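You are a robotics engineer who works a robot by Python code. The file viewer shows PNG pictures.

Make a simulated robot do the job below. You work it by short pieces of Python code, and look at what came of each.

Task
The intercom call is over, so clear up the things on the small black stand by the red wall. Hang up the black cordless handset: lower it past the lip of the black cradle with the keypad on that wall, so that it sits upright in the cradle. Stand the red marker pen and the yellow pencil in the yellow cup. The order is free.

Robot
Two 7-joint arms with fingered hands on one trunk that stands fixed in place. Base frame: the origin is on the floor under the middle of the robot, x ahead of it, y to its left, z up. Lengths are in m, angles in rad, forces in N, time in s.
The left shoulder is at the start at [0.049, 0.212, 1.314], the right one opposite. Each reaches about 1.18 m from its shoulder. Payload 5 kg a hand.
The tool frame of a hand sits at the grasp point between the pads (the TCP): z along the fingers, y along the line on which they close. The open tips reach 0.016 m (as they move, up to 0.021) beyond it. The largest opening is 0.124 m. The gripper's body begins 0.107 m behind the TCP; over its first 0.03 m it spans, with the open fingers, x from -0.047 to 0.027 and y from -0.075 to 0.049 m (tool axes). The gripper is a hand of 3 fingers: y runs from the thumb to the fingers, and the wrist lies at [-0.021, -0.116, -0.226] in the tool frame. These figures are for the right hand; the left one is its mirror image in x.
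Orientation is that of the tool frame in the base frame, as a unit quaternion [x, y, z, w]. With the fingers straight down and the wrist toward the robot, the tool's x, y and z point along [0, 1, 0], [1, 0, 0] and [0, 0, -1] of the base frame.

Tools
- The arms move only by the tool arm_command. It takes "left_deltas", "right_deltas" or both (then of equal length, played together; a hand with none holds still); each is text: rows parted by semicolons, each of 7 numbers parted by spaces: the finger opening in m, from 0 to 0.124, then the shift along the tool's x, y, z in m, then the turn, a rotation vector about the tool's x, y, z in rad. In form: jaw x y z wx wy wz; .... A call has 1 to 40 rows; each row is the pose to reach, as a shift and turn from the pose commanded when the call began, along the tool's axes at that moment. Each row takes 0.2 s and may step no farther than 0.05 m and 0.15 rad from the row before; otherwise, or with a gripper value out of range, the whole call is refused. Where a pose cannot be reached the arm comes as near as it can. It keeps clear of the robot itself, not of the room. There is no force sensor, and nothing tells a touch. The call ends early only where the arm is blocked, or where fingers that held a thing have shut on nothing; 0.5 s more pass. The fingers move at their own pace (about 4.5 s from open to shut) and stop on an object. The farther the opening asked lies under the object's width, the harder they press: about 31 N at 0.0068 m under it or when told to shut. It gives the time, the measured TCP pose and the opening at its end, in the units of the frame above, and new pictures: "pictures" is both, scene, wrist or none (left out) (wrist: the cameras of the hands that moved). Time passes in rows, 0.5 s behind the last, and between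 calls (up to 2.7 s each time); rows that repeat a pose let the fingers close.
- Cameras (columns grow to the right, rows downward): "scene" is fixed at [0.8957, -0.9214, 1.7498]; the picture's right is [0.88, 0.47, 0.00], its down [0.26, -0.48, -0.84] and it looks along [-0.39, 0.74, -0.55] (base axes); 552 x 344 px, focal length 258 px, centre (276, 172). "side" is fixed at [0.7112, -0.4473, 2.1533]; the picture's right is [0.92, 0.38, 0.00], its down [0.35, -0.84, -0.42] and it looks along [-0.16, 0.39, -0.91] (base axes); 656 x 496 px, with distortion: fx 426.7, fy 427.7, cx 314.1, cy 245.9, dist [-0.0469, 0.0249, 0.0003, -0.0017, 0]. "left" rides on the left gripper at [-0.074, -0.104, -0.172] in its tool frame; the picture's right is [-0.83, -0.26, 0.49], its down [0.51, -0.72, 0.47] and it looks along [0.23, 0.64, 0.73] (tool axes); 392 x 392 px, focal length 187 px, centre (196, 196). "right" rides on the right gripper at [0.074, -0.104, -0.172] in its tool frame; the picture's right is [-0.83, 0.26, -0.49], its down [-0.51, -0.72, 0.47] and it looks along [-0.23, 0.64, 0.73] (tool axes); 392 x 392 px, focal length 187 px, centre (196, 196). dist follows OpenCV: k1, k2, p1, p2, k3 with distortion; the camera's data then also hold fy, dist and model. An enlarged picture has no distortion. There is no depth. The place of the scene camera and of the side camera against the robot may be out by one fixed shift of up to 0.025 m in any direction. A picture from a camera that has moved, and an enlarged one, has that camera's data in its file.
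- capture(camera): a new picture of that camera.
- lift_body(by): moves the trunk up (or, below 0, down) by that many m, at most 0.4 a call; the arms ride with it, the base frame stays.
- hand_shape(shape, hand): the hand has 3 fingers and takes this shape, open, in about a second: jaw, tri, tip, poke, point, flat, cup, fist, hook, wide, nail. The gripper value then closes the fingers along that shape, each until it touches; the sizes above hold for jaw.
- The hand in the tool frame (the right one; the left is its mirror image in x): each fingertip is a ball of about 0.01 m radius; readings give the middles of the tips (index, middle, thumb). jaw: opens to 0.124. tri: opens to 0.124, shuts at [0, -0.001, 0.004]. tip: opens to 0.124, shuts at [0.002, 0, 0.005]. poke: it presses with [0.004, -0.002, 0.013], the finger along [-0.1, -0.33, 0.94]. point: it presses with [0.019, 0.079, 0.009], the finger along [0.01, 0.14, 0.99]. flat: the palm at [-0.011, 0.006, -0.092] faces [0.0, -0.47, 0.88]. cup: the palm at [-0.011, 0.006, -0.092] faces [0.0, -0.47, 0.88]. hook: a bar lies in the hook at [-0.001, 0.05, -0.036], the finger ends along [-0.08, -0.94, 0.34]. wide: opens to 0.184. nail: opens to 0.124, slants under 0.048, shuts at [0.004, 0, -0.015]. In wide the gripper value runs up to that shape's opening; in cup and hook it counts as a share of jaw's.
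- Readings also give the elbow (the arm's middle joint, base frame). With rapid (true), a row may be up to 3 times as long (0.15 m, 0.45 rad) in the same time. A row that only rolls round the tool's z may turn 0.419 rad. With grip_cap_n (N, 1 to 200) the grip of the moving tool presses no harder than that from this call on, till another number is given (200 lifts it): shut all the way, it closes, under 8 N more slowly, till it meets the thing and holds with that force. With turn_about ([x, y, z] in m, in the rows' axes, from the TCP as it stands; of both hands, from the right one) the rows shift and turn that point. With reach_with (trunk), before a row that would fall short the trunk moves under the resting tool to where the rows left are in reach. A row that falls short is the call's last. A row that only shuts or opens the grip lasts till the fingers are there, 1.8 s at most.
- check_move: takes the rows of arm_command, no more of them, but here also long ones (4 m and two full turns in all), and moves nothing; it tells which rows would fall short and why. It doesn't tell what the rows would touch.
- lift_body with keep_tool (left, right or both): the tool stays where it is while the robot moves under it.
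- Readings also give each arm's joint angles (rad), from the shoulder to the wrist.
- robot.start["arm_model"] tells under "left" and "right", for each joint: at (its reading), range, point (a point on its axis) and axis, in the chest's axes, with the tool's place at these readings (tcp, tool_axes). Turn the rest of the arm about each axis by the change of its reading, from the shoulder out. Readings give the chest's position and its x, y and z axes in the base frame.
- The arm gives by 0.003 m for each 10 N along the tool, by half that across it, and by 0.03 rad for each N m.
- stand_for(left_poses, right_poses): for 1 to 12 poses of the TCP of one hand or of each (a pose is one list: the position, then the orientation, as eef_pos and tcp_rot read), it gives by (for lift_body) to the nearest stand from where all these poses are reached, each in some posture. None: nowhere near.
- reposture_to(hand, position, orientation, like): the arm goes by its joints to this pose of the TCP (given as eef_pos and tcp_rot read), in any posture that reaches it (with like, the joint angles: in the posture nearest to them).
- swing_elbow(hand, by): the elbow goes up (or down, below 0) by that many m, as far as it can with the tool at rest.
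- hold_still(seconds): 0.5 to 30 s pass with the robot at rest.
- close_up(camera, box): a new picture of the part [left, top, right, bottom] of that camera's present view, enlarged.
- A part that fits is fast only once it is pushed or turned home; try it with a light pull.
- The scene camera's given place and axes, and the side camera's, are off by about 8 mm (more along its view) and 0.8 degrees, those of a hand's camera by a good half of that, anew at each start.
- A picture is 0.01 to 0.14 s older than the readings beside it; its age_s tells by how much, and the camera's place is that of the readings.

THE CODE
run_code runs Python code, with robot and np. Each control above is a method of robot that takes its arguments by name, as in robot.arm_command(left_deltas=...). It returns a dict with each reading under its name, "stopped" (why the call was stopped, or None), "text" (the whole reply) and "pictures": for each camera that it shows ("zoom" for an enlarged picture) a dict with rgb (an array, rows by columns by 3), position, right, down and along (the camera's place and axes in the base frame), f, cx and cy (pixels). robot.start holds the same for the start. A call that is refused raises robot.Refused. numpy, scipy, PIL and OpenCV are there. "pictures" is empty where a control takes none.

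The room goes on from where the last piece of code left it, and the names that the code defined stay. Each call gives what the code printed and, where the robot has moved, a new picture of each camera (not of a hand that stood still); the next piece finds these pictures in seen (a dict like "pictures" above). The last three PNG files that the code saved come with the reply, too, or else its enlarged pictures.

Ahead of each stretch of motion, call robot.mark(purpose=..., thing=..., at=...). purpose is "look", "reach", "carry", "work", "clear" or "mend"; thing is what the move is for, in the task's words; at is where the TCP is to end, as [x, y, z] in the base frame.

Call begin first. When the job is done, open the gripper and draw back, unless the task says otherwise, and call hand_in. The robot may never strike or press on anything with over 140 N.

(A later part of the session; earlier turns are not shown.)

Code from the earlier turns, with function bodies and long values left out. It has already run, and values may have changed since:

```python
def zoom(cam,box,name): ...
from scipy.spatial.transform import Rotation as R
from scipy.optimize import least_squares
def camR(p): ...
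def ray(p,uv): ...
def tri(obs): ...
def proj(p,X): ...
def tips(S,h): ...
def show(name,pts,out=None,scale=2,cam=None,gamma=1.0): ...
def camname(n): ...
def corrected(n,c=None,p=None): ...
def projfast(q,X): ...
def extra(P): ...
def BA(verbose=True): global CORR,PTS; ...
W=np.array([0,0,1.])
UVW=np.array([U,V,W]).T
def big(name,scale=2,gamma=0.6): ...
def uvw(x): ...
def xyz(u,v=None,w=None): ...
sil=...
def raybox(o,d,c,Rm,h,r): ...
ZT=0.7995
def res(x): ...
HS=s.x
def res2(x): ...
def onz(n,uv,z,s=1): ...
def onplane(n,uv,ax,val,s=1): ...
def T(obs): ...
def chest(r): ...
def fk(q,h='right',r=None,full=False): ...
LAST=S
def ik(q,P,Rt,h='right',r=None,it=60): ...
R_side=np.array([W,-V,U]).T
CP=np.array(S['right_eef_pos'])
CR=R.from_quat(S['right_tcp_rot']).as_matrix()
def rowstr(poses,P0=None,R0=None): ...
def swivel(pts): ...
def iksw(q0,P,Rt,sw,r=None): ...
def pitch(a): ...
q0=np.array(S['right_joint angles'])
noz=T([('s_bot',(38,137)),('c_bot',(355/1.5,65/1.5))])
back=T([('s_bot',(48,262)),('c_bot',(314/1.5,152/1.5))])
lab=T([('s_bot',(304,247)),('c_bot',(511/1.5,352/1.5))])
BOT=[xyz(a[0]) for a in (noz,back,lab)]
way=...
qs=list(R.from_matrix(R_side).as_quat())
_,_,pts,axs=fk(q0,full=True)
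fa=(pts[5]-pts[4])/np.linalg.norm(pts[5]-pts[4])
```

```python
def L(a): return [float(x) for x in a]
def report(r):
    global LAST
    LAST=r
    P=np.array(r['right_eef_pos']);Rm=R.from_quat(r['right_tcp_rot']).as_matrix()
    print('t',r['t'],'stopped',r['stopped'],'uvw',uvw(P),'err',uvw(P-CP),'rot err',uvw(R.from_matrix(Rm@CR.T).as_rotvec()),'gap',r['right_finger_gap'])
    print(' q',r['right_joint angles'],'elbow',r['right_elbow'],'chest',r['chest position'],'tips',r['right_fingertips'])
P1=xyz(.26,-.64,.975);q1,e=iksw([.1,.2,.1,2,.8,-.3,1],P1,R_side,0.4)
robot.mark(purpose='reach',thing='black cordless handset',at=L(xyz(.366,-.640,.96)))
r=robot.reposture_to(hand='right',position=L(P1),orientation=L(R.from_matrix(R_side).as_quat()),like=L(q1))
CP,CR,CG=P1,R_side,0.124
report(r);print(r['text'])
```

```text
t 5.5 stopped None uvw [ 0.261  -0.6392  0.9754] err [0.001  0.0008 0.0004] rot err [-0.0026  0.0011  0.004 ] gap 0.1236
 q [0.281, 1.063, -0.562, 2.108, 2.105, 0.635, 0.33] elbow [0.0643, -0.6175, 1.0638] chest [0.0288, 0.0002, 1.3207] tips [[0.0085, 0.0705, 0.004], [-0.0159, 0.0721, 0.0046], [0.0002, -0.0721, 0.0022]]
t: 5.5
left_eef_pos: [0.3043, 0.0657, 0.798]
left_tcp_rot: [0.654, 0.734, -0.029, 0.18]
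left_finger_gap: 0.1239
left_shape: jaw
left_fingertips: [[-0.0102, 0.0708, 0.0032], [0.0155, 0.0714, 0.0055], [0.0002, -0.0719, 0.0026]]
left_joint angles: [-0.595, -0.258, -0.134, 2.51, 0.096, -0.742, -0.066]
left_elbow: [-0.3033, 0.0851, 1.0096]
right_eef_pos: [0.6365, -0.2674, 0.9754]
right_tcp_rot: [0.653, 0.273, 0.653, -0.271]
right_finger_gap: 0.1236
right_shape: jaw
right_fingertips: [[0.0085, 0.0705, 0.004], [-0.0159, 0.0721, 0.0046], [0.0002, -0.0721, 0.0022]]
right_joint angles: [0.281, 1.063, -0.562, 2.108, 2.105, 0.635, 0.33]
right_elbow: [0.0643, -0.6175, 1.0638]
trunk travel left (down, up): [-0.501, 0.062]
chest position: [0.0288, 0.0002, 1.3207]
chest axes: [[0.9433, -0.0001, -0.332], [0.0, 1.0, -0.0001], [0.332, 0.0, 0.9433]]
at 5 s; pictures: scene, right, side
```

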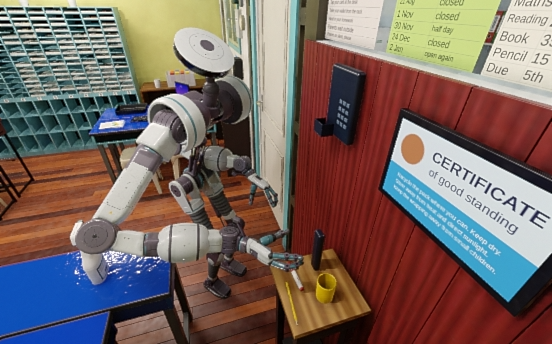

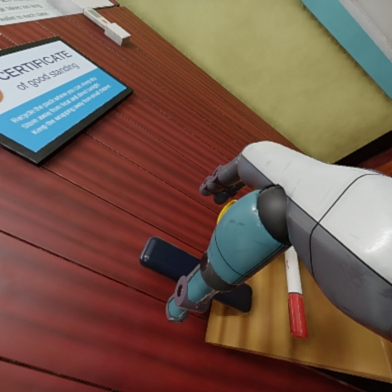

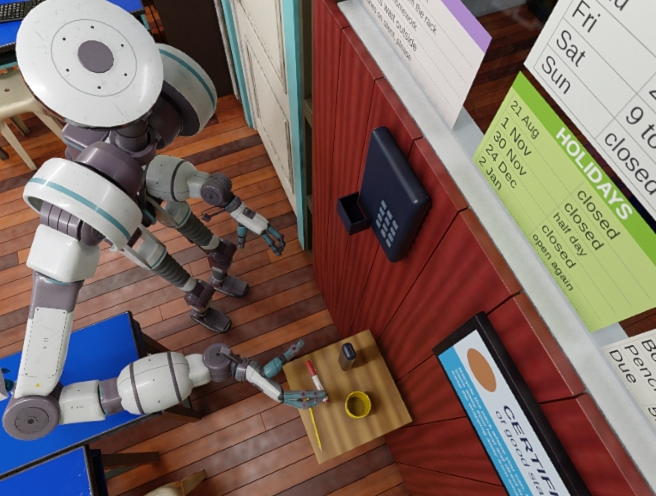

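```python
zoom('scene',[50,210,130,295],'c_bot2')
def boxpts(c,Rm,h):
    return [c+Rm@(np.array([a,b,d])*h) for a in(-1,1) for b in (-1,1) for d in np.linspace(-1,1,9)]
HC=xyz(HS[0],HS[1],ZT+HS[5]/2)
zoom('right',[120,170,330,380],'r_pre');show('r_pre',boxpts(HC,UVW,HS[3:6]/2)+[PTS[k] for k in ('B','mcap')],cam=corrected('r_pre'),scale=2.5,gamma=.7)
zoom('side',[260,320,380,425],'s_pre');show('s_pre',tips(LAST,'right'),cam=corrected('s_pre'),scale=1.5)
way=[(xyz(.366,-.64,.96),R_side,.09),(xyz(.366,-.64,1.05),R_side,.09),(xyz(.375,-.63,1.2),R_side,.09),(xyz(.385,-.60,1.33),R_side,.09),(xyz(.42,-.50,1.56),R_side,.09),(xyz(.446,-.4285,1.56),R_side,.09),(xyz(.446,-.4285,1.485),R_side,.09)]
print(robot.check_move(right_deltas=rowstr(way))['text'])
```

```text
c_bot2 {'position': array([ 0.8957, -0.9214,  1.7498]), 'right': array([0.8827, 0.4699, 0.    ]), 'down': array([ 0.258 , -0.4847, -0.8358]), 'along': array([-0.3927,  0.7378, -0.5491]), 'f': 1044.3, 'cx': 1028.8, 'cy': -153.8, 'age_s': 0.102, 'rgb': (344, 552, 3)}
r_pre {'position': array([ 0.4424, -0.3181,  1.0482]), 'right': array([-0.1594, -0.5353, -0.8295]), 'down': array([-0.1777,  0.842 , -0.5092]), 'along': array([ 0.971 ,  0.0663, -0.2294]), 'f': 349.5, 'cx': 141.9, 'cy': 48.5, 'age_s': 0.106, 'rgb': (392, 392, 3)}
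s_pre {'position': array([ 0.7112, -0.4473,  2.1533]), 'right': array([0.9242, 0.3819, 0.    ]), 'down': array([ 0.3463, -0.838 , -0.4217]), 'along': array([-0.1611,  0.3898, -0.9067]), 'f': 2014.5, 'cx': 299.0, 'cy': -349.3, 'age_s': 0.099, 'rgb': (502, 656, 3)}
right hand would fall short: row 4, 5, 6, 7 (row 4: joint 3, 5 at its end (1 is at the shoulder); short by 0.068 m and 0.0 rad; another posture of the arm reaches the last pose; with reach_with the robot looks for a place from which the rows are in reach)
right fingertips at the last pose, as now bent (base frame): [[0.671, -0.035, 1.494], [0.673, -0.035, 1.469], [0.569, 0.065, 1.485]]
at 5 s; pictures: scene, side, c_bot2.png, r_pre.png, s_pre.png
```

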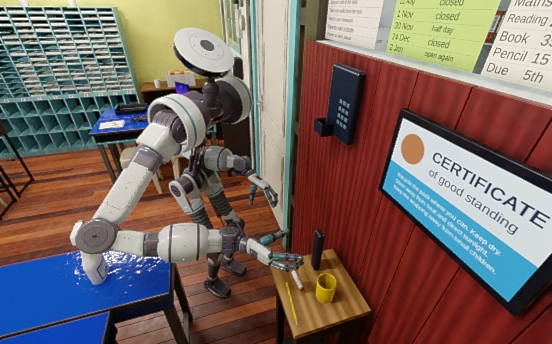

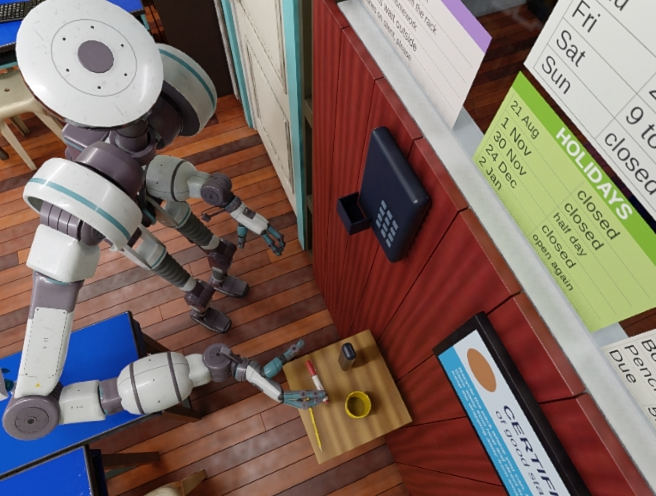

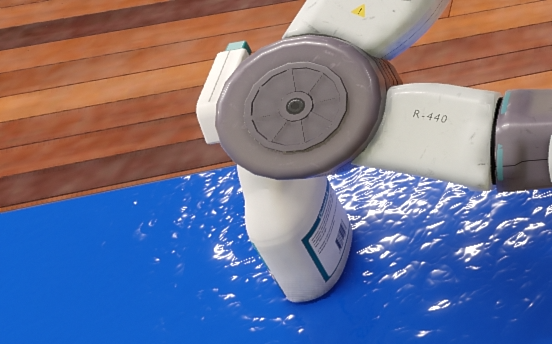

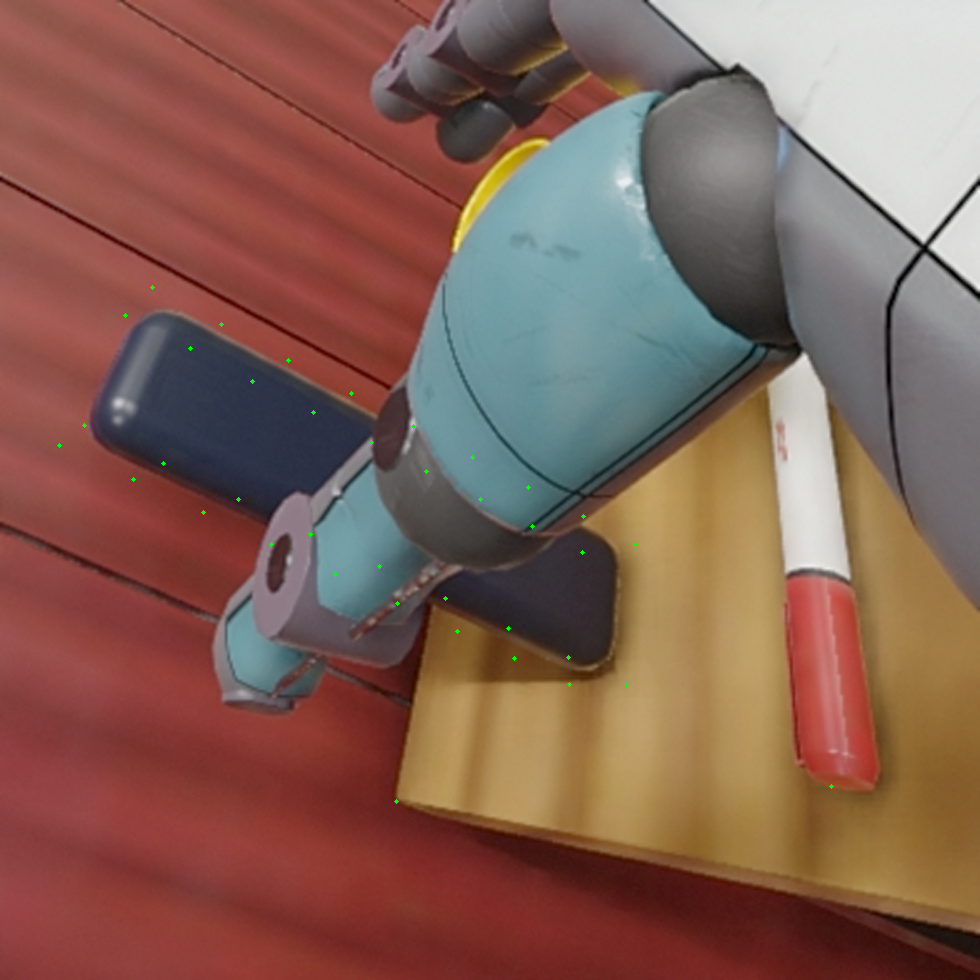

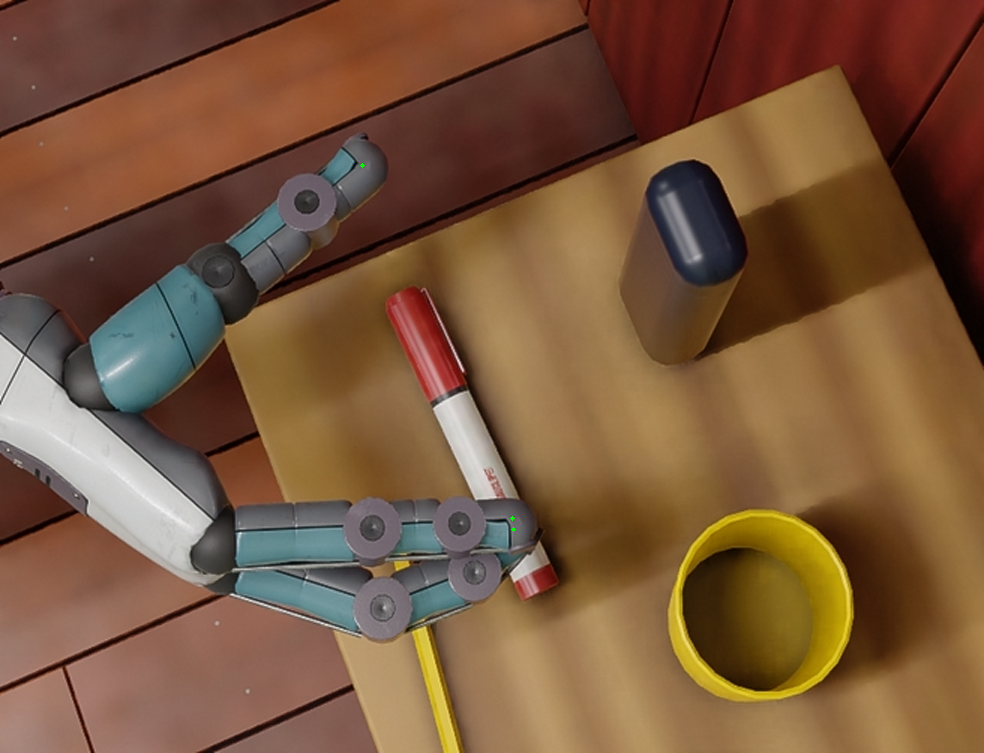

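```python
from scipy.interpolate import PchipInterpolator
import time
def path(way,step=0.04,astep=0.12,P0=None,R0=None,G0=None,ease=True,nmin=2):
    """smooth path through way points (P,R,g), eased at both ends"""
    P0=CP if P0 is None else P0;R0=CR if R0 is None else R0;G0=CG if G0 is None else G0
    Ps=np.array([uvw(P0)]+[uvw(w[0]) for w in way]);Rs=[R0]+[w[1] for w in way];Gs=[G0]+[w[2] for w in way]
    rv=np.array([R.from_matrix(R0.T@m).as_rotvec() for m in Rs])
    d=[max(np.linalg.norm(Ps[i+1]-Ps[i])/step,R.from_matrix(Rs[i].T@Rs[i+1]).magnitude()/astep,1e-3) for i in range(len(way))]
    for i,w in enumerate(way):
        if len(w)>3: d[i]=max(d[i],w[3])
    t=np.r_[0,np.cumsum(d)];f=PchipInterpolator(t,np.c_[Ps,rv,Gs])
    n=max(nmin,int(np.ceil(t[-1]+(2 if ease else 0))))
    while True:
        k=np.arange(n);w=np.minimum(1,np.minimum(k+1,n-k)/3.) if ease else np.ones(n)
        X=f(np.cumsum(w)/w.sum()*t[-1])
        out=[(xyz(x[:3]),R0@R.from_rotvec(x[3:6]).as_matrix(),float(np.clip(x[6],0,.124))) for x in X]
        al=[(P0,R0,G0)]+out
        if all(np.linalg.norm(a[0]-b[0])<.049 and R.from_matrix(a[1].T@b[1]).magnitude()<.147 for a,b in zip(al,al[1:])): return out
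        n+=1
def yaw(a): return R.from_rotvec(W*np.radians(a)).as_matrix()
def simq(poses,q=None,pr=True):
    q=LAST['right_joint angles'] if q is None else q
    for i,(P,Rm,g) in enumerate(poses):
        q,e=ik(q,P,Rm)
        if pr: print(i+1,uvw(P),q,round(e,4),fk(q,full=True)[2][3])
    return q
PG=xyz(.366,-.6402,.96)
app=path([(PG,R_side,.075)])
qg=simq(app)
# joint-linear carry, for a range of end postures
Pl=xyz(.35,-.64,1.02);ql,_=ik(qg,Pl,R_side)
for tgt in [(.39,-.55,1.52)]:
  for sw in (0.2,0.5,0.8,1.2,1.5):
    P1=xyz(tgt);q1,e=iksw([1.3,.3,-.3,2.3,.2,-1.6,2],P1,R_side,sw);print(sw,q1)
    for s_ in np.linspace(0,1,7):
        p,Rm,pts,_=fk(ql+(q1-ql)*s_,full=True)
        print('   %.2f'%s_,uvw(p),'bottom',uvw(p-0.16*Rm[:,0]),'rot',np.degrees(uvw(R.from_matrix(Rm@R_side.T).as_rotvec())).round(0),pts[3])
```

```text
1 [ 0.2718 -0.64    0.9733] [ 0.3124  1.0355 -0.5799  2.0946  2.1282  0.6323  0.2948] 0.0 [ 0.0709 -0.613   1.0524]
2 [ 0.2953 -0.6401  0.97  ] [ 0.3691  0.9864 -0.6127  2.0679  2.1634  0.6255  0.2349] 0.0 [ 0.0857 -0.5992  1.0339]
3 [ 0.3307 -0.6401  0.965 ] [ 0.4464  0.9158 -0.6579  2.0232  2.2062  0.6205  0.1591] 0.0 [ 0.1092 -0.5776  1.0101]
4 [ 0.3542 -0.6402  0.9617] [ 0.4935  0.8703 -0.6856  1.9902  2.2282  0.6192  0.1178] 0.0 [ 0.1255 -0.5627  0.9965]
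5 [ 0.366  -0.6402  0.96  ] [ 0.5158  0.8479 -0.6985  1.9728  2.2373  0.6189  0.0996] 0.0 [ 0.1337 -0.555   0.9903]
0.2 [ 1.2807  0.1331 -0.1252  2.3578  0.1717 -1.6911  1.7737]
   0.00 [ 0.35 -0.64  1.02] bottom [ 0.35 -0.64  0.86] rot [0. 0. 0.] [ 0.1368 -0.5858  1.0274]
   0.17 [ 0.4123 -0.5325  1.1959] bottom [ 0.4666 -0.5511  1.0465] rot [-11. -18.  23.] [ 0.1879 -0.5439  0.9978]
   0.33 [ 0.4283 -0.433   1.2956] bottom [ 0.4996 -0.4679  1.1567] rot [-22. -21.  42.] [ 0.2445 -0.4967  0.9821]
   0.50 [ 0.4442 -0.3874  1.3452] bottom [ 0.5034 -0.4473  1.2092] rot [-31. -11.  49.] [ 0.3029 -0.4448  0.9814]
   0.67 [ 0.4619 -0.4076  1.3931] bottom [ 0.4888 -0.4842  1.2552] rot [-31.   1.  41.] [ 0.3594 -0.3893  0.9956]
   0.83 [ 0.4514 -0.4739  1.4592] bottom [ 0.447  -0.532   1.3102] rot [-21.   6.  22.] [ 0.4105 -0.3309  1.0236]
   1.00 [ 0.39 -0.55  1.52] bottom [ 0.39 -0.55  1.36] rot [ 0. -0. -0.] [ 0.4528 -0.2706  1.0638]
0.5 [ 1.3358  0.3947 -0.2772  2.3578  0.2887 -1.6255  2.0528]
   0.00 [ 0.35 -0.64  1.02] bottom [ 0.35 -0.64  0.86] rot [0. 0. 0.] [ 0.1368 -0.5858  1.0274]
   0.17 [ 0.4067 -0.539   1.1868] bottom [ 0.4572 -0.5513  1.0355] rot [ -8. -17.  24.] [ 0.1856 -0.5582  1.0123]
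   0.33 [ 0.4217 -0.4417  1.2783] bottom [ 0.4826 -0.4641  1.132 ] rot [-17. -18.  44.] [ 0.2383 -0.5279  1.0079]
   0.50 [ 0.4354 -0.3942  1.3192] bottom [ 0.4783 -0.4385  1.1715] rot [-22.  -7.  52.] [ 0.2926 -0.4954  1.0147]
   0.67 [ 0.4535 -0.4108  1.3593] bottom [ 0.4629 -0.4715  1.2115] rot [-22.   6.  45.] [ 0.346  -0.4608  1.0329]
   0.83 [ 0.449  -0.4745  1.4301] bottom [ 0.4326 -0.52    1.2775] rot [-15.   9.  25.] [ 0.3961 -0.4244  1.0621]
   1.00 [ 0.39 -0.55  1.52] bottom [ 0.39 -0.55  1.36] rot [-0.  0.  0.] [ 0.4407 -0.3864  1.1015]
0.8 [ 1.4478  0.6434 -0.4707  2.3578  0.3831 -1.5308  2.3223]
   0.00 [ 0.35 -0.64  1.02] bottom [ 0.35 -0.64  0.86] rot [0. 0. 0.] [ 0.1368 -0.5858  1.0274]
   0.17 [ 0.4024 -0.5452  1.1807] bottom [ 0.4496 -0.5522  1.028 ] rot [ -6. -16.  24.] [ 0.1856 -0.571   1.0277]
   0.33 [ 0.4163 -0.4506  1.2666] bottom [ 0.4675 -0.4623  1.1155] rot [-11. -16.  45.] [ 0.2358 -0.5553  1.0373]
   0.50 [ 0.4275 -0.4026  1.3015] bottom [ 0.4541 -0.4331  1.1467] rot [-15.  -4.  54.] [ 0.2855 -0.5389  1.0563]
   0.67 [ 0.4442 -0.4174  1.3352] bottom [ 0.4358 -0.4631  1.1821] rot [-14.  10.  46.] [ 0.3329 -0.5218  1.0847]
   0.83 [ 0.4437 -0.4791  1.4077] bottom [ 0.4156 -0.5121  1.2537] rot [-9. 13. 26.] [ 0.3761 -0.504   1.1222]
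   1.00 [ 0.39 -0.55  1.52] bottom [ 0.39 -0.55  1.36] rot [-0.  0.  0.] [ 0.4135 -0.4856  1.168 ]
1.2 [ 1.7611  0.924  -0.8791  2.3578  0.465  -1.3726  2.6713]
   0.00 [ 0.35 -0.64  1.02] bottom [ 0.35 -0.64  0.86] rot [0. 0. 0.] [ 0.1368 -0.5858  1.0274]
   0.17 [ 0.402  -0.5477  1.1777] bottom [ 0.4462 -0.5491  1.024 ] rot [ -4. -16.  25.] [ 0.1927 -0.5843  1.049 ]
   0.33 [ 0.4155 -0.4537  1.2592] bottom [ 0.4559 -0.454   1.1044] rot [ -6. -14.  47.] [ 0.2435 -0.5827  1.0815]
   0.50 [ 0.4235 -0.4057  1.288 ] bottom [ 0.4308 -0.4217  1.129 ] rot [-7.  0. 56.] [ 0.2871 -0.5812  1.1237]
   0.67 [ 0.4369 -0.4214  1.3148] bottom [ 0.4072 -0.4507  1.1604] rot [-6. 15. 47.] [ 0.3217 -0.5797  1.174 ]
   0.83 [ 0.4379 -0.4846  1.3877] bottom [ 0.3964 -0.503   1.2342] rot [-3. 16. 25.] [ 0.3457 -0.5782  1.2305]
   1.00 [ 0.39 -0.55  1.52] bottom [ 0.39 -0.55  1.36] rot [-0.  0. -0.] [ 0.3581 -0.5767  1.291 ]
1.5 [ 2.1982  1.0402 -1.3824  2.3579  0.4883 -1.2408  2.934 ]
   0.00 [ 0.35 -0.64  1.02] bottom [ 0.35 -0.64  0.86] rot [0. 0. 0.] [ 0.1368 -0.5858  1.0274]
   0.17 [ 0.4099 -0.5394  1.1801] bottom [ 0.4531 -0.5367  1.0261] rot [ -3. -16.  26.] [ 0.2072 -0.5888  1.0642]
   0.33 [ 0.4245 -0.4392  1.2593] bottom [ 0.4581 -0.4324  1.103 ] rot [ -3. -12.  49.] [ 0.2642 -0.5919  1.1175]
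   0.50 [ 0.4299 -0.3902  1.2824] bottom [ 0.4241 -0.3994  1.1227] rot [-2.  4. 58.] [ 0.3041 -0.5953  1.1829]
   0.67 [ 0.4399 -0.4109  1.3035] bottom [ 0.3959 -0.4326  1.1512] rot [-1. 18. 48.] [ 0.3248 -0.5988  1.2551]
   0.83 [ 0.4387 -0.4819  1.3767] bottom [ 0.3885 -0.4928  1.2252] rot [ 0. 19. 24.] [ 0.3255 -0.6025  1.3287]
   1.00 [ 0.39 -0.55  1.52] bottom [ 0.39 -0.55  1.36] rot [-0.  0. -0.] [ 0.307  -0.6064  1.3982]
at 5 s; pictures: none, as the robot has not moved
```

```python
def carry(a,g=0.04,zy=1.06,zy2=1.2):
    return [(xyz(.366,-.6402,.99),R_side,g),(xyz(.366,-.64,zy),yaw(a)@R_side,g),(xyz(.368,-.62,zy2),yaw(a)@R_side,g),(xyz(.38,-.57,1.40),yaw(a*.6)@R_side,g),(xyz(.41,-.50,1.545),yaw(a*.2)@R_side,g),(xyz(.44,-.4285,1.565),R_side,g)]
for a in range(8,34,2):
    ps=path(carry(a),P0=PG,R0=R_side,G0=.04)
    q=simq(ps,qg,False)
    t=robot.check_move(right_deltas=rowstr(app+ps))['text']
    print(a,len(app+ps),q.round(2),t.split('\n')[0][:200])
```

```text
8 25 [ 2.97  0.33 -2.57  2.51  2.86  0.94  1.17] right hand would fall short: row 16, 17, 18, 19, 20, 21, 22, 23, 24, 25 (row 16: joint 3, 5 at its end (1 is at the shoulder); short by 0.022 m and 0.017 rad; another posture of the arm reaches the la
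10 25 [ 2.97  0.33 -2.57  2.51  2.86  0.94  1.17] right hand would fall short: row 16, 17, 18, 19, 20, 21, 22, 23, 24, 25 (row 16: joint 3, 5 at its end (1 is at the shoulder); short by 0.021 m and 0.017 rad; another posture of the arm reaches the la
12 26 [ 2.97  0.33 -2.57  2.51  2.86  0.94  1.17] right hand would fall short: row 17, 18, 19, 20, 21, 22, 23, 24, 25, 26 (row 17: joint 3, 5 at its end (1 is at the shoulder); short by 0.026 m and 0.017 rad; another posture of the arm reaches the la
14 25 [ 2.97  0.33 -2.57  2.51  2.86  0.94  1.17] right hand would fall short: row 17, 18, 19, 20, 21, 22, 23, 24, 25 (row 17: joint 3, 5 at its end (1 is at the shoulder); short by 0.032 m and 0.035 rad; another posture of the arm reaches the last p
16 25 [ 2.97  0.33 -2.57  2.51  2.86  0.94  1.17] right hand would fall short: row 17, 18, 19, 20, 21, 22, 23, 24, 25 (row 17: joint 3, 5 at its end (1 is at the shoulder); short by 0.022 m and 0.035 rad; another posture of the arm reaches the last p
18 29 [ 2.97  0.33 -2.57  2.51  2.86  0.94  1.17] right hand would fall short: row 20, 21, 22, 23, 24, 25, 26, 27, 28, 29 (row 20: joint 3, 5 at its end (1 is at the shoulder); short by 0.034 m and 0.035 rad; another posture of the arm reaches the la
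20 29 [ 2.97  0.33 -2.57  2.51  2.86  0.94  1.17] right hand would fall short: row 20, 21, 22, 23, 24, 25, 26, 27, 28, 29 (row 20: joint 3, 5 at its end (1 is at the shoulder); short by 0.022 m and 0.035 rad; another posture of the arm reaches the la
22 29 [ 2.97  0.33 -2.57  2.51  2.86  0.94  1.17] right hand would fall short: row 20, 21, 22, 23, 24, 25, 26, 27, 28, 29 (row 20: joint 3, 5 at its end (1 is at the shoulder); short by 0.011 m and 0.017 rad; another posture of the arm reaches the la
24 29 [ 2.97  0.33 -2.57  2.51  2.86  0.94  1.17] right hand would fall short: row 21, 22, 23, 24, 25, 26, 27, 28, 29 (row 21: joint 3, 5 at its end (1 is at the shoulder); short by 0.035 m and 0.035 rad; another posture of the arm reaches the last p
26 29 [ 2.97  0.33 -2.57  2.51  2.86  0.94  1.17] right hand would fall short: row 21, 22, 23, 24, 25, 26, 27, 28, 29 (row 21: joint 3, 5 at its end (1 is at the shoulder); short by 0.025 m and 0.035 rad; another posture of the arm reaches the last p
28 31 [ 2.97  0.33 -2.57  2.51  2.86  0.94  1.17] right hand would fall short: row 23, 24, 25, 26, 27, 28, 29, 30, 31 (row 23: joint 3, 5 at its end (1 is at the shoulder); short by 0.034 m and 0.035 rad; another posture of the arm reaches the last p
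30 32 [ 2.97  0.33 -2.57  2.51  2.86  0.94  1.17] every row is in reach
32 32 [ 2.97  0.33 -2.57  2.51  2.86  0.94  1.17] every row is in reach
at 5 s; pictures: scene, side
```

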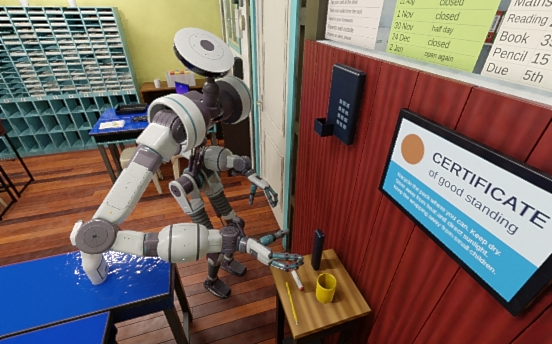

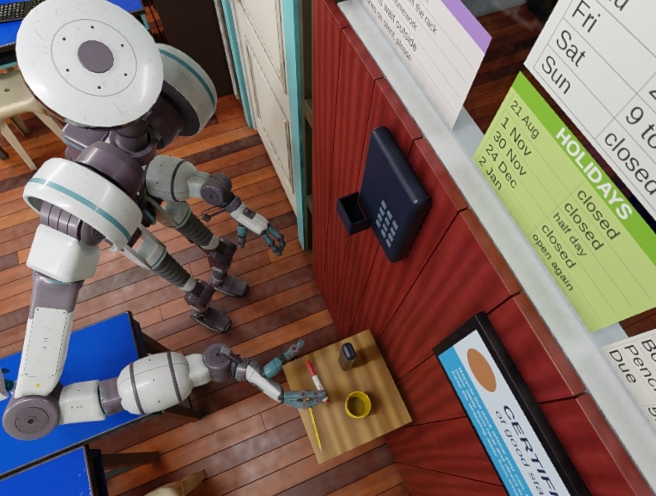

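```python
def fine(poses,P0,R0,k=4):
    out=[]
    for P,Rm,g in poses:
        for s_ in np.arange(1,k+1)/k: out.append((P0+(P-P0)*s_,R0@R.from_rotvec(R.from_matrix(R0.T@Rm).as_rotvec()*s_).as_matrix(),g))
        P0,R0=P,Rm
    return out
def simf(poses,q,P0,R0,pr=True):
    for i,p in enumerate(poses):
        q=simq(fine([p],P0,R0),q,False);P0,R0=p[0],p[1]
        if pr: print(i+1,uvw(p[0]).round(3),q.round(2),fk(q,full=True)[2][3].round(3))
    return q
simf(path(carry(30),P0=PG,R0=R_side,G0=.04),qg,PG,R_side)
tail=[(xyz(.446,-.4285,1.485),R_side,.04)]
for zy in (1.03,1.06,1.09):
  for a in (24,28,30,32,34,36,40):
    ps=path(carry(a,zy=zy),P0=PG,R0=R_side,G0=.04)
    q=simf(ps,qg,PG,R_side,False)
    t=robot.check_move(right_deltas=rowstr(app[-1:]+ps+tail))['text']
    print(zy,a,len(ps),q.round(2),t.split('\n')[0][:60])
```

```text
1 [ 0.366 -0.64   0.972] [ 0.53  0.86 -0.7   1.99  2.27  0.63  0.08] [ 0.137 -0.56   0.996]
2 [ 0.366 -0.64   0.991] [ 0.55  0.88 -0.71  2.03  2.33  0.65  0.04] [ 0.142 -0.567  1.006]
3 [ 0.366 -0.64   1.008] [ 0.57  0.92 -0.71  2.04  2.37  0.6   0.04] [ 0.146 -0.579  1.021]
4 [ 0.366 -0.64   1.02 ] [ 0.59  0.97 -0.69  2.02  2.37  0.45  0.1 ] [ 0.147 -0.592  1.04 ]
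5 [ 0.366 -0.64   1.029] [ 0.59  0.99 -0.64  1.98  2.33  0.25  0.17] [ 0.147 -0.598  1.048]
6 [ 0.366 -0.64   1.039] [ 0.58  0.97 -0.56  1.93  2.29  0.03  0.22] [ 0.147 -0.594  1.042]
7 [ 0.366 -0.64   1.053] [ 0.6   0.96 -0.52  1.91  2.3  -0.09  0.23] [ 0.152 -0.594  1.044]
8 [ 0.366 -0.639  1.073] [ 0.64  1.   -0.56  1.93  2.31 -0.07  0.26] [ 0.158 -0.605  1.063]
9 [ 0.366 -0.636  1.101] [ 0.73  1.07 -0.64  1.97  2.34 -0.01  0.3 ] [ 0.168 -0.621  1.095]
10 [ 0.367 -0.631  1.136] [ 0.86  1.15 -0.76  2.02  2.38  0.05  0.34] [ 0.179 -0.637  1.136]
11 [ 0.367 -0.625  1.171] [ 1.03  1.21 -0.91  2.06  2.46  0.1   0.35] [ 0.189 -0.649  1.177]
12 [ 0.368 -0.619  1.204] [ 1.2   1.25 -1.06  2.1   2.57  0.14  0.31] [ 0.195 -0.656  1.211]
13 [ 0.369 -0.613  1.236] [ 1.39  1.28 -1.21  2.14  2.7   0.19  0.25] [ 0.199 -0.661  1.241]
14 [ 0.37  -0.607  1.267] [ 1.56  1.3  -1.34  2.18  2.86  0.25  0.15] [ 0.203 -0.663  1.266]
15 [ 0.372 -0.599  1.298] [ 1.93  1.3  -1.68  2.22  2.86  0.34  0.24] [ 0.208 -0.664  1.313]
16 [ 0.374 -0.591  1.329] [ 2.33  1.27 -2.06  2.26  2.86  0.43  0.35] [ 0.212 -0.659  1.37 ]
17 [ 0.376 -0.583  1.36 ] [ 2.67  1.18 -2.38  2.3   2.86  0.53  0.49] [ 0.214 -0.644  1.438]
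18 [ 0.379 -0.573  1.39 ] [ 2.9   1.06 -2.57  2.33  2.86  0.61  0.62] [ 0.21  -0.62   1.507]
19 [ 0.382 -0.563  1.42 ] [ 2.97  0.99 -2.57  2.35  2.86  0.67  0.63] [ 0.211 -0.601  1.542]
20 [ 0.387 -0.552  1.454] [ 2.97  0.92 -2.57  2.36  2.86  0.71  0.64] [ 0.223 -0.582  1.564]
21 [ 0.392 -0.54   1.487] [ 2.97  0.85 -2.57  2.38  2.86  0.74  0.67] [ 0.236 -0.559  1.587]
22 [ 0.399 -0.526  1.516] [ 2.97  0.78 -2.57  2.4   2.86  0.78  0.71] [ 0.248 -0.533  1.609]
23 [ 0.406 -0.509  1.538] [ 2.97  0.7  -2.57  2.43  2.86  0.82  0.77] [ 0.26  -0.504  1.63 ]
24 [ 0.415 -0.489  1.551] [ 2.97  0.61 -2.57  2.47  2.86  0.87  0.86] [ 0.272 -0.47   1.65 ]
25 [ 0.426 -0.461  1.56 ] [ 2.97  0.49 -2.57  2.51  2.86  0.9   1.01] [ 0.286 -0.419  1.676]
26 [ 0.435 -0.44   1.564] [ 2.97  0.38 -2.57  2.51  2.86  0.93  1.11] [ 0.295 -0.373  1.692]
27 [ 0.44  -0.428  1.565] [ 2.97  0.33 -2.57  2.51  2.86  0.94  1.18] [ 0.299 -0.347  1.699]
1.03 24 25 [ 2.97  0.33 -2.57  2.51  2.86  0.94  1.18] right hand would fall short: row 18, 19, 20, 21, 22, 23, 24,
1.03 28 27 [ 2.97  0.33 -2.57  2.51  2.86  0.94  1.18] every row is in reach
1.03 30 27 [ 2.97  0.33 -2.57  2.51  2.86  0.94  1.18] every row is in reach
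1.03 32 28 [ 2.97  0.33 -2.57  2.51  2.86  0.94  1.18] every row is in reach
1.03 34 28 [ 2.97  0.33 -2.57  2.51  2.86  0.94  1.18] every row is in reach
1.03 36 28 [ 2.97  0.33 -2.57  2.51  2.86  0.94  1.18] every row is in reach
1.03 40 29 [ 2.97  0.33 -2.57  2.51  2.86  0.94  1.18] every row is in reach
1.06 24 24 [ 2.97  0.33 -2.57  2.51  2.86  0.94  1.18] right hand would fall short: row 17, 18, 19, 20, 21, 22, 23,
1.06 28 26 [ 2.97  0.33 -2.57  2.51  2.86  0.94  1.18] right hand would fall short: row 19, 20, 21, 22, 23, 24, 25,
1.06 30 27 [ 2.97  0.33 -2.57  2.51  2.86  0.94  1.18] every row is in reach
1.06 32 27 [ 2.97  0.33 -2.57  2.51  2.86  0.94  1.18] every row is in reach
1.06 34 27 [ 2.97  0.33 -2.57  2.51  2.86  0.94  1.18] every row is in reach
1.06 36 27 [ 2.97  0.33 -2.57  2.51  2.86  0.94  1.18] every row is in reach
1.06 40 28 [ 2.97  0.33 -2.57  2.51  2.86  0.94  1.18] every row is in reach
1.09 24 24 [ 2.97  0.33 -2.57  2.51  2.86  0.94  1.18] right hand would fall short: row 16, 17, 18, 19, 20, 21, 22,
1.09 28 25 [ 2.97  0.33 -2.57  2.51  2.86  0.94  1.18] right hand would fall short: row 18, 19, 20, 21, 22, 23, 24,
1.09 30 26 [ 2.97  0.33 -2.57  2.51  2.86  0.94  1.18] right hand would fall short: row 19, 20, 21, 22, 23, 24, 25,
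1.09 32 26 [ 2.97  0.33 -2.57  2.51  2.86  0.94  1.18] every row is in reach
1.09 34 26 [ 2.97  0.33 -2.57  2.51  2.86  0.94  1.18] every row is in reach
1.09 36 26 [ 2.97  0.33 -2.57  2.51  2.86  0.94  1.18] every row is in reach
1.09 40 28 [ 2.97  0.33 -2.57  2.51  2.86  0.94  1.18] every row is in reach
at 5 s; pictures: scene, side
```

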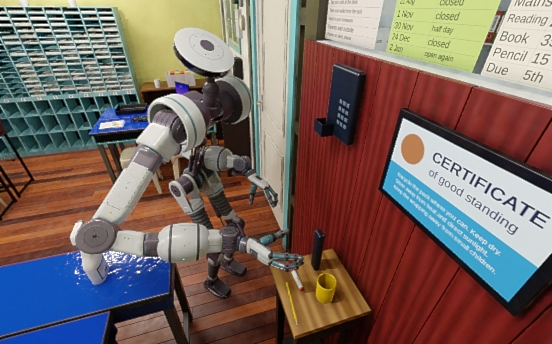

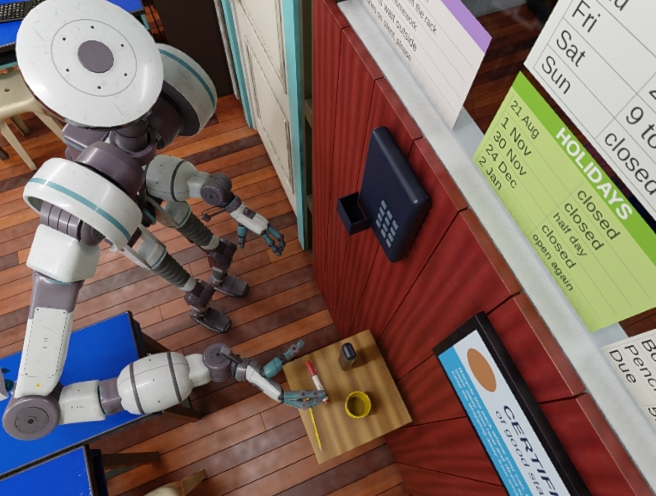

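```python
sil.append(('r_pre',2.5,[(165,311),(130,328),(92,420),(100,446),(185,484),(262,520),(280,365),(370,413),(590,527),(617,560),(613,640),(585,670),(500,637),(435,603)]))
rays=[ray(corrected(n),np.array(uv)/s) for n,s,l in sil for uv in l]
s=least_squares(res,HS,diff_step=1e-4,x_scale=[.01,.01,.1,.01,.01,.01,.01]);print(s.x,np.round(np.array(s.fun)*1000,1));HS=s.x
def go(poses,cap=None,check=True,pictures='none'):
    global CP,CR,CG
    txt=rowstr(poses)
    if check:
        t=robot.check_move(right_deltas=txt)['text']
        if 'every row is in reach' not in t: print('NOT RUN',t);raise RuntimeError('check failed')
    kw=dict(right_deltas=txt)
    if cap: kw['grip_cap_n']=cap
    r=robot.arm_command(**kw)
    CP,CR,CG=poses[-1][:3]
    report(r)
    if r['stopped']: print(r['text']);raise RuntimeError('stopped')
    return r
assert abs(HS[0]-.370)<.002 and abs(HS[1]+.640)<.002
PG=xyz(HS[0]-.003,HS[1],.96)
r=go(path([(PG,R_side,.075)],step=.03))
zoom('side',[290,310,375,395],'s_g');show('s_g',tips(LAST,'right')+[xyz(HS[0],HS[1],.96)],cam=corrected('s_g'),scale=1.5,gamma=.7)
```

```text
[ 0.3703 -0.6407  0.0043  0.0295  0.0472  0.2108  0.0128] [ 0.5  0.5 -0.5 -0.6 -0.2  0.   0.7 -0.6 -0.   0.1  0.3  0.4  0.5  0.8  0.8  0.4 -0.5 -0.8 -0.3  0.7 -0.7 -1.1  0.1 -0.2  1.   1.5  0.5  0.  -0.5 -0.9 -0.8
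 -0.5 -1.2 -0.3  0.3  0.1  0.4  0.8  0.7  0.2  0.5 -0.3 -0.3 -0.3 -1.2  0.3 -0.4 -1.6 -0.4 -1.4 -1.6  1.2  1.1  1.7  0.2 -0.3 -0.2 -0.5 -1.4]
t 7.2 stopped None uvw [ 0.3674 -0.6415  0.9613] err [ 0.0002 -0.0007  0.0013] rot err [-0.0018 -0.0008  0.0032] gap 0.0766
 q [0.517, 0.846, -0.696, 1.972, 2.238, 0.614, 0.098] elbow [0.1338, -0.5554, 0.991] chest [0.0287, 0.0002, 1.3207] tips [[0.0083, 0.0474, 0.0045], [-0.0145, 0.0487, 0.0052], [-0.0005, -0.0492, 0.0042]]
s_g {'position': array([ 0.7112, -0.4473,  2.1533]), 'right': array([0.9242, 0.3819, 0.    ]), 'down': array([ 0.3463, -0.838 , -0.4217]), 'along': array([-0.1611,  0.3898, -0.9067]), 'f': 2497.4, 'cx': 219.1, 'cy': -374.4, 'age_s': 0.106, 'rgb': (502, 656, 3)}
at 7 s; pictures: scene, right, side, s_g.png
```

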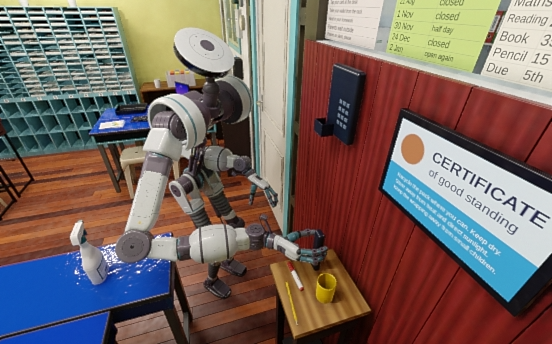

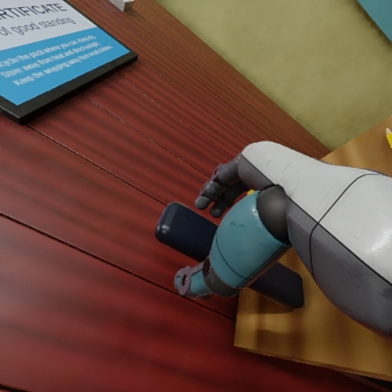

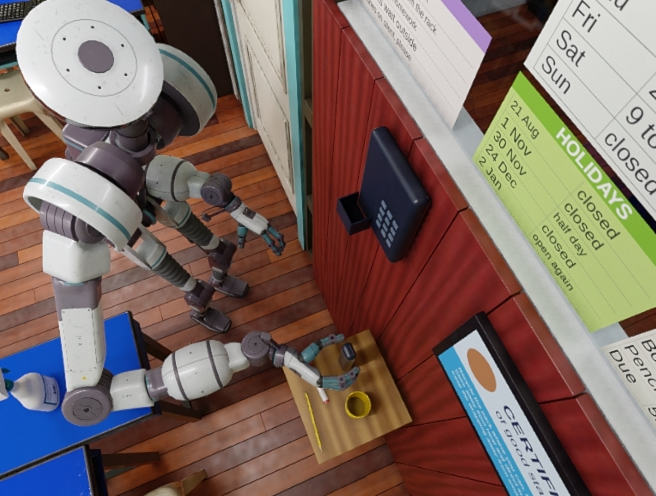

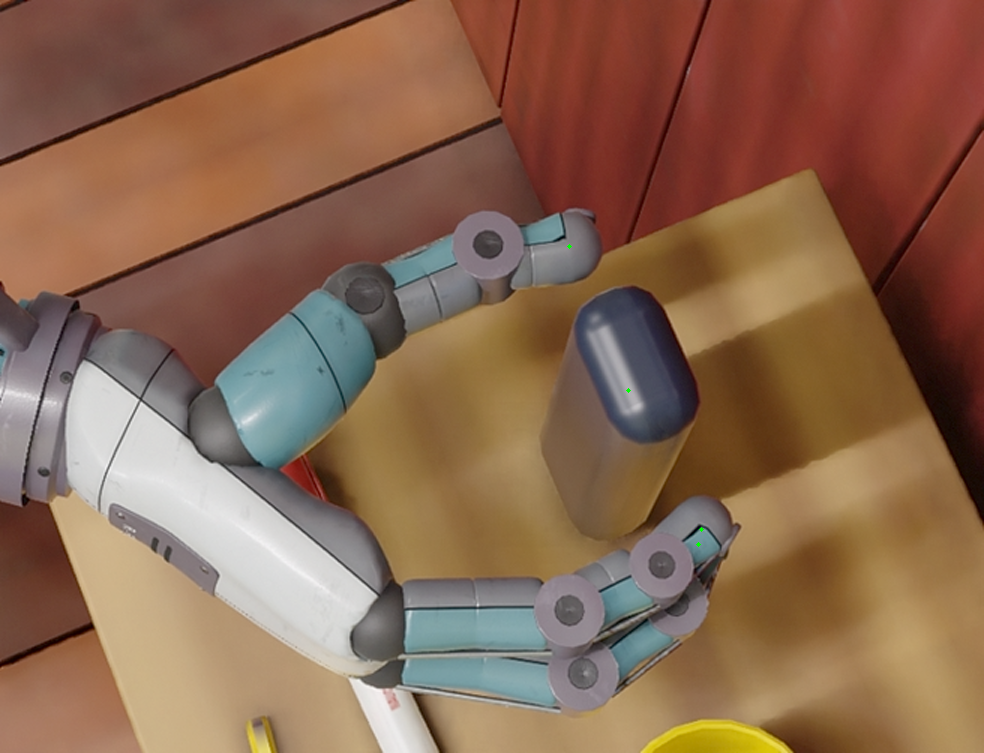

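```python
r=go([(PG,R_side,.036)]*2,cap=20)
zoom('side',[290,310,375,395],'s_g');show('s_g',tips(LAST,'right')+[xyz(HS[0],HS[1],.96)],cam=corrected('s_g'),scale=1.5,gamma=.7)
zoom('right',[140,160,280,300],'r_g');big('r_g',2,.7)
for zy in (1.03,1.045,1.06):
  for a in (28,31,34,37):
    ps=path(carry(a,g=.036,zy=zy))
    t=robot.check_move(right_deltas=rowstr(ps+tail))['text']
    print(zy,a,len(ps),t.split('\n')[0][:60])
```

```text
t 8.9 stopped None uvw [ 0.3671 -0.6416  0.9612] err [-0.0002 -0.0008  0.0012] rot err [-0.0018 -0.0008  0.0032] gap 0.0416
 q [0.517, 0.846, -0.696, 1.972, 2.239, 0.614, 0.096] elbow [0.1338, -0.5554, 0.991] chest [0.0286, 0.0001, 1.3207] tips [[0.0102, 0.0291, 0.0045], [-0.0157, 0.0301, 0.0051], [-0.0002, -0.0332, 0.0026]]
s_g {'position': array([ 0.7112, -0.4473,  2.1533]), 'right': array([0.9242, 0.3819, 0.    ]), 'down': array([ 0.3463, -0.838 , -0.4217]), 'along': array([-0.1611,  0.3898, -0.9067]), 'f': 2497.4, 'cx': 219.1, 'cy': -374.4, 'age_s': 0.096, 'rgb': (502, 656, 3)}
r_g {'position': array([ 0.5187, -0.2423,  1.033 ]), 'right': array([-0.1589, -0.5346, -0.83  ]), 'down': array([-0.1779,  0.8425, -0.5086]), 'along': array([ 0.9711,  0.0668, -0.229 ]), 'f': 524.2, 'cx': 156.8, 'cy': 100.8, 'age_s': 0.102, 'rgb': (392, 392, 3)}
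1.03 28 27 every row is in reach
1.03 31 28 every row is in reach
1.03 34 28 every row is in reach
1.03 37 28 every row is in reach
1.045 28 27 every row is in reach
1.045 31 27 every row is in reach
1.045 34 27 every row is in reach
1.045 37 28 every row is in reach
1.06 28 26 right hand would fall short: row 18, 19, 20, 21, 22, 23, 24,
1.06 31 27 right hand would fall short: row 19, 20, 21, 22, 23, 24, 25,
1.06 34 27 every row is in reach
1.06 37 28 every row is in reach
at 9 s; pictures: scene, right, side, s_g.png, r_g.png
```

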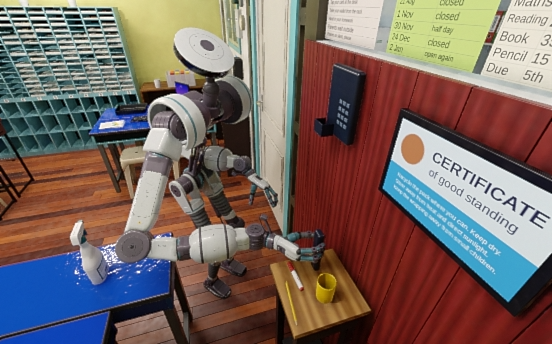

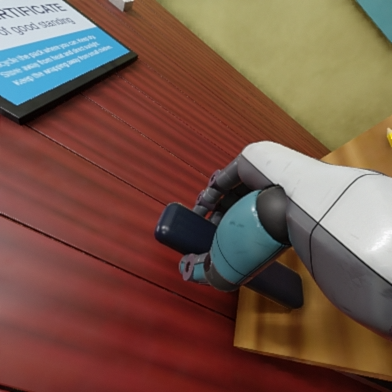

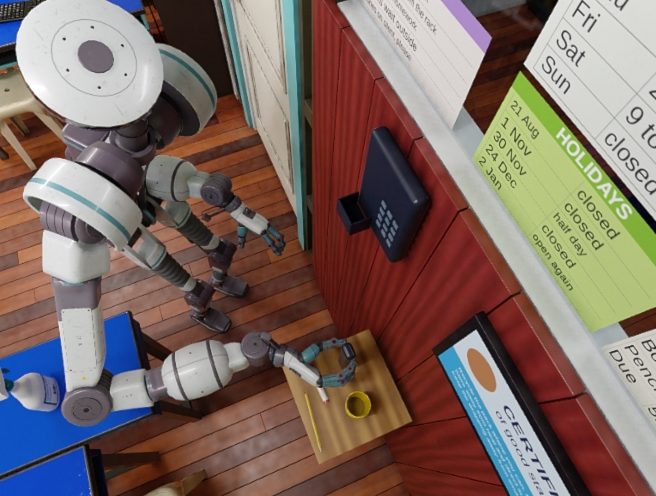

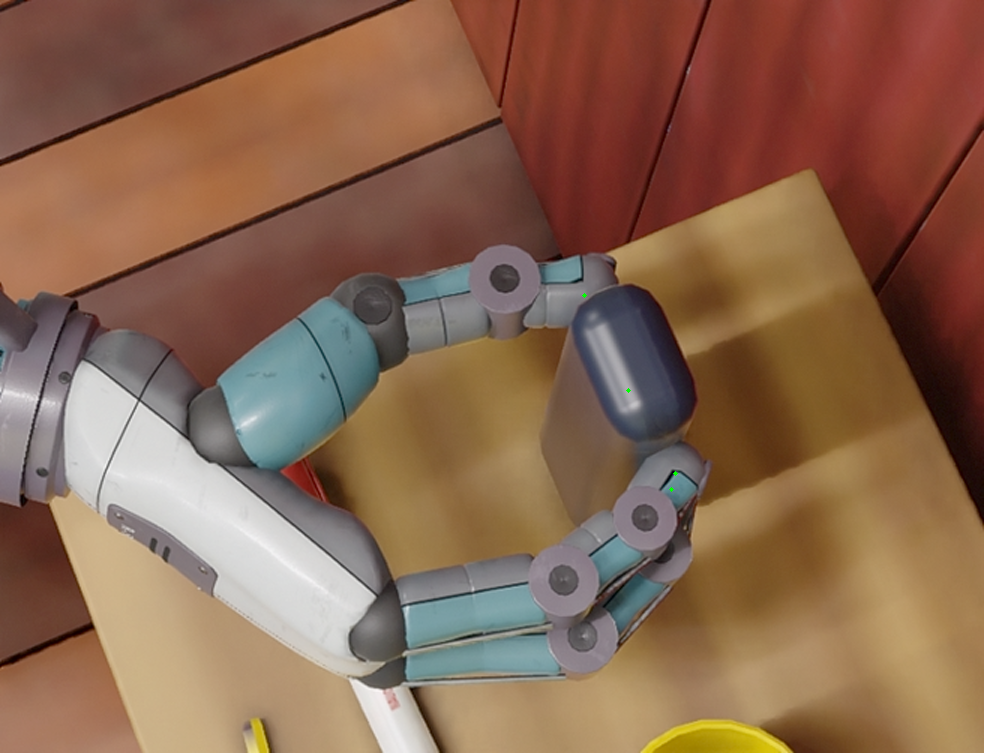

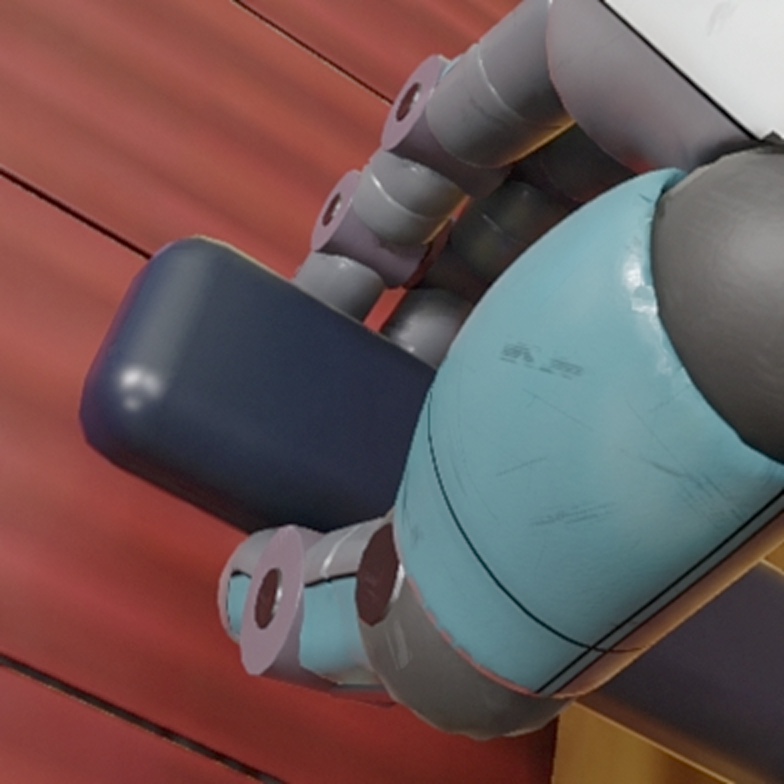

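```python
GRASP=dict(P=np.array(LAST['right_eef_pos']),R=R.from_quat(LAST['right_tcp_rot']).as_matrix())
g=.03;a=33;u0,v0,_=uvw(PG)
way=[(xyz(u0,v0,.99),R_side,g),(xyz(.366,-.64,1.035),yaw(a)@R_side,g),(xyz(.368,-.62,1.2),yaw(a)@R_side,g),(xyz(.38,-.575,1.40),yaw(a*.6)@R_side,g),(xyz(.408,-.515,1.548),yaw(a*.2)@R_side,g),(xyz(.445,-.430,1.563),R_side,g)]
ps=path(way);print(len(ps))
robot.mark(purpose='carry',thing='black cordless handset',at=L(xyz(.448,-.430,1.486)))
r=go(ps)
zoom('side',[320,130,440,250],'s_ov');big('s_ov',1.5,.6)
zoom('scene',[295,55,385,150],'c_ov');big('c_ov',2,.6)
zoom('right',[130,170,380,392],'r_ov');big('r_ov',2.5,.6)
```

```text
28
t 12.4 stopped stopped in row 10 (right hand): the held thing left the tool; the commanded pose is now the measured one uvw [ 0.3655 -0.6383  1.0693] err [-0.0795 -0.2083 -0.4937] rot err [-0.0003 -0.0045  0.5709] gap 0.0272
 q [1.019, 1.164, -1.08, 1.901, 1.093, 0.22, 1.63] elbow [0.1983, -0.6394, 1.1571] chest [0.0291, -0.0001, 1.3217] tips [[0.0081, 0.0249, 0.0054], [-0.0149, 0.0249, 0.0045], [-0.001, -0.0254, 0.0045]]
t: 12.4
left_eef_pos: [0.3044, 0.0656, 0.7982]
left_tcp_rot: [0.654, 0.734, -0.029, 0.18]
left_finger_gap: 0.1239
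left_shape: jaw
left_fingertips: [[-0.0102, 0.0708, 0.0032], [0.0155, 0.0714, 0.0055], [0.0002, -0.0719, 0.0026]]
left_joint angles: [-0.595, -0.258, -0.134, 2.508, 0.096, -0.74, -0.066]
left_elbow: [-0.2987, 0.0842, 1.0132]
right_eef_pos: [0.7098, -0.1929, 1.0693]
right_tcp_rot: [0.549, 0.443, 0.552, -0.444]
right_finger_gap: 0.0272
right_shape: jaw
right_fingertips: [[0.0081, 0.0249, 0.0054], [-0.0149, 0.0249, 0.0045], [-0.001, -0.0254, 0.0045]]
right_joint angles: [1.019, 1.164, -1.08, 1.901, 1.093, 0.22, 1.63]
right_elbow: [0.1983, -0.6394, 1.1571]
right joints allow a turn about the tool's z of: [0.349, -5.934]
trunk travel left (down, up): [-0.502, 0.062]
chest position: [0.0291, -0.0001, 1.3217]
chest axes: [[0.9441, 0.0, -0.3297], [0.0, 1.0, 0.0001], [0.3297, -0.0001, 0.9441]]
stopped in row 10 (right hand): the held thing left the tool; the commanded pose is now the measured one
Traceback (most recent call last):
  File "code25", line 7, in <module>
    r=go(ps)
  File "code23", line 16, in go
    if r['stopped']: print(r['text']);raise RuntimeError('stopped')
                                      ^^^^^^^^^^^^^^^^^^^^^^^^^^^^^
RuntimeError: stopped
at 12 s; pictures: scene, right, side
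```

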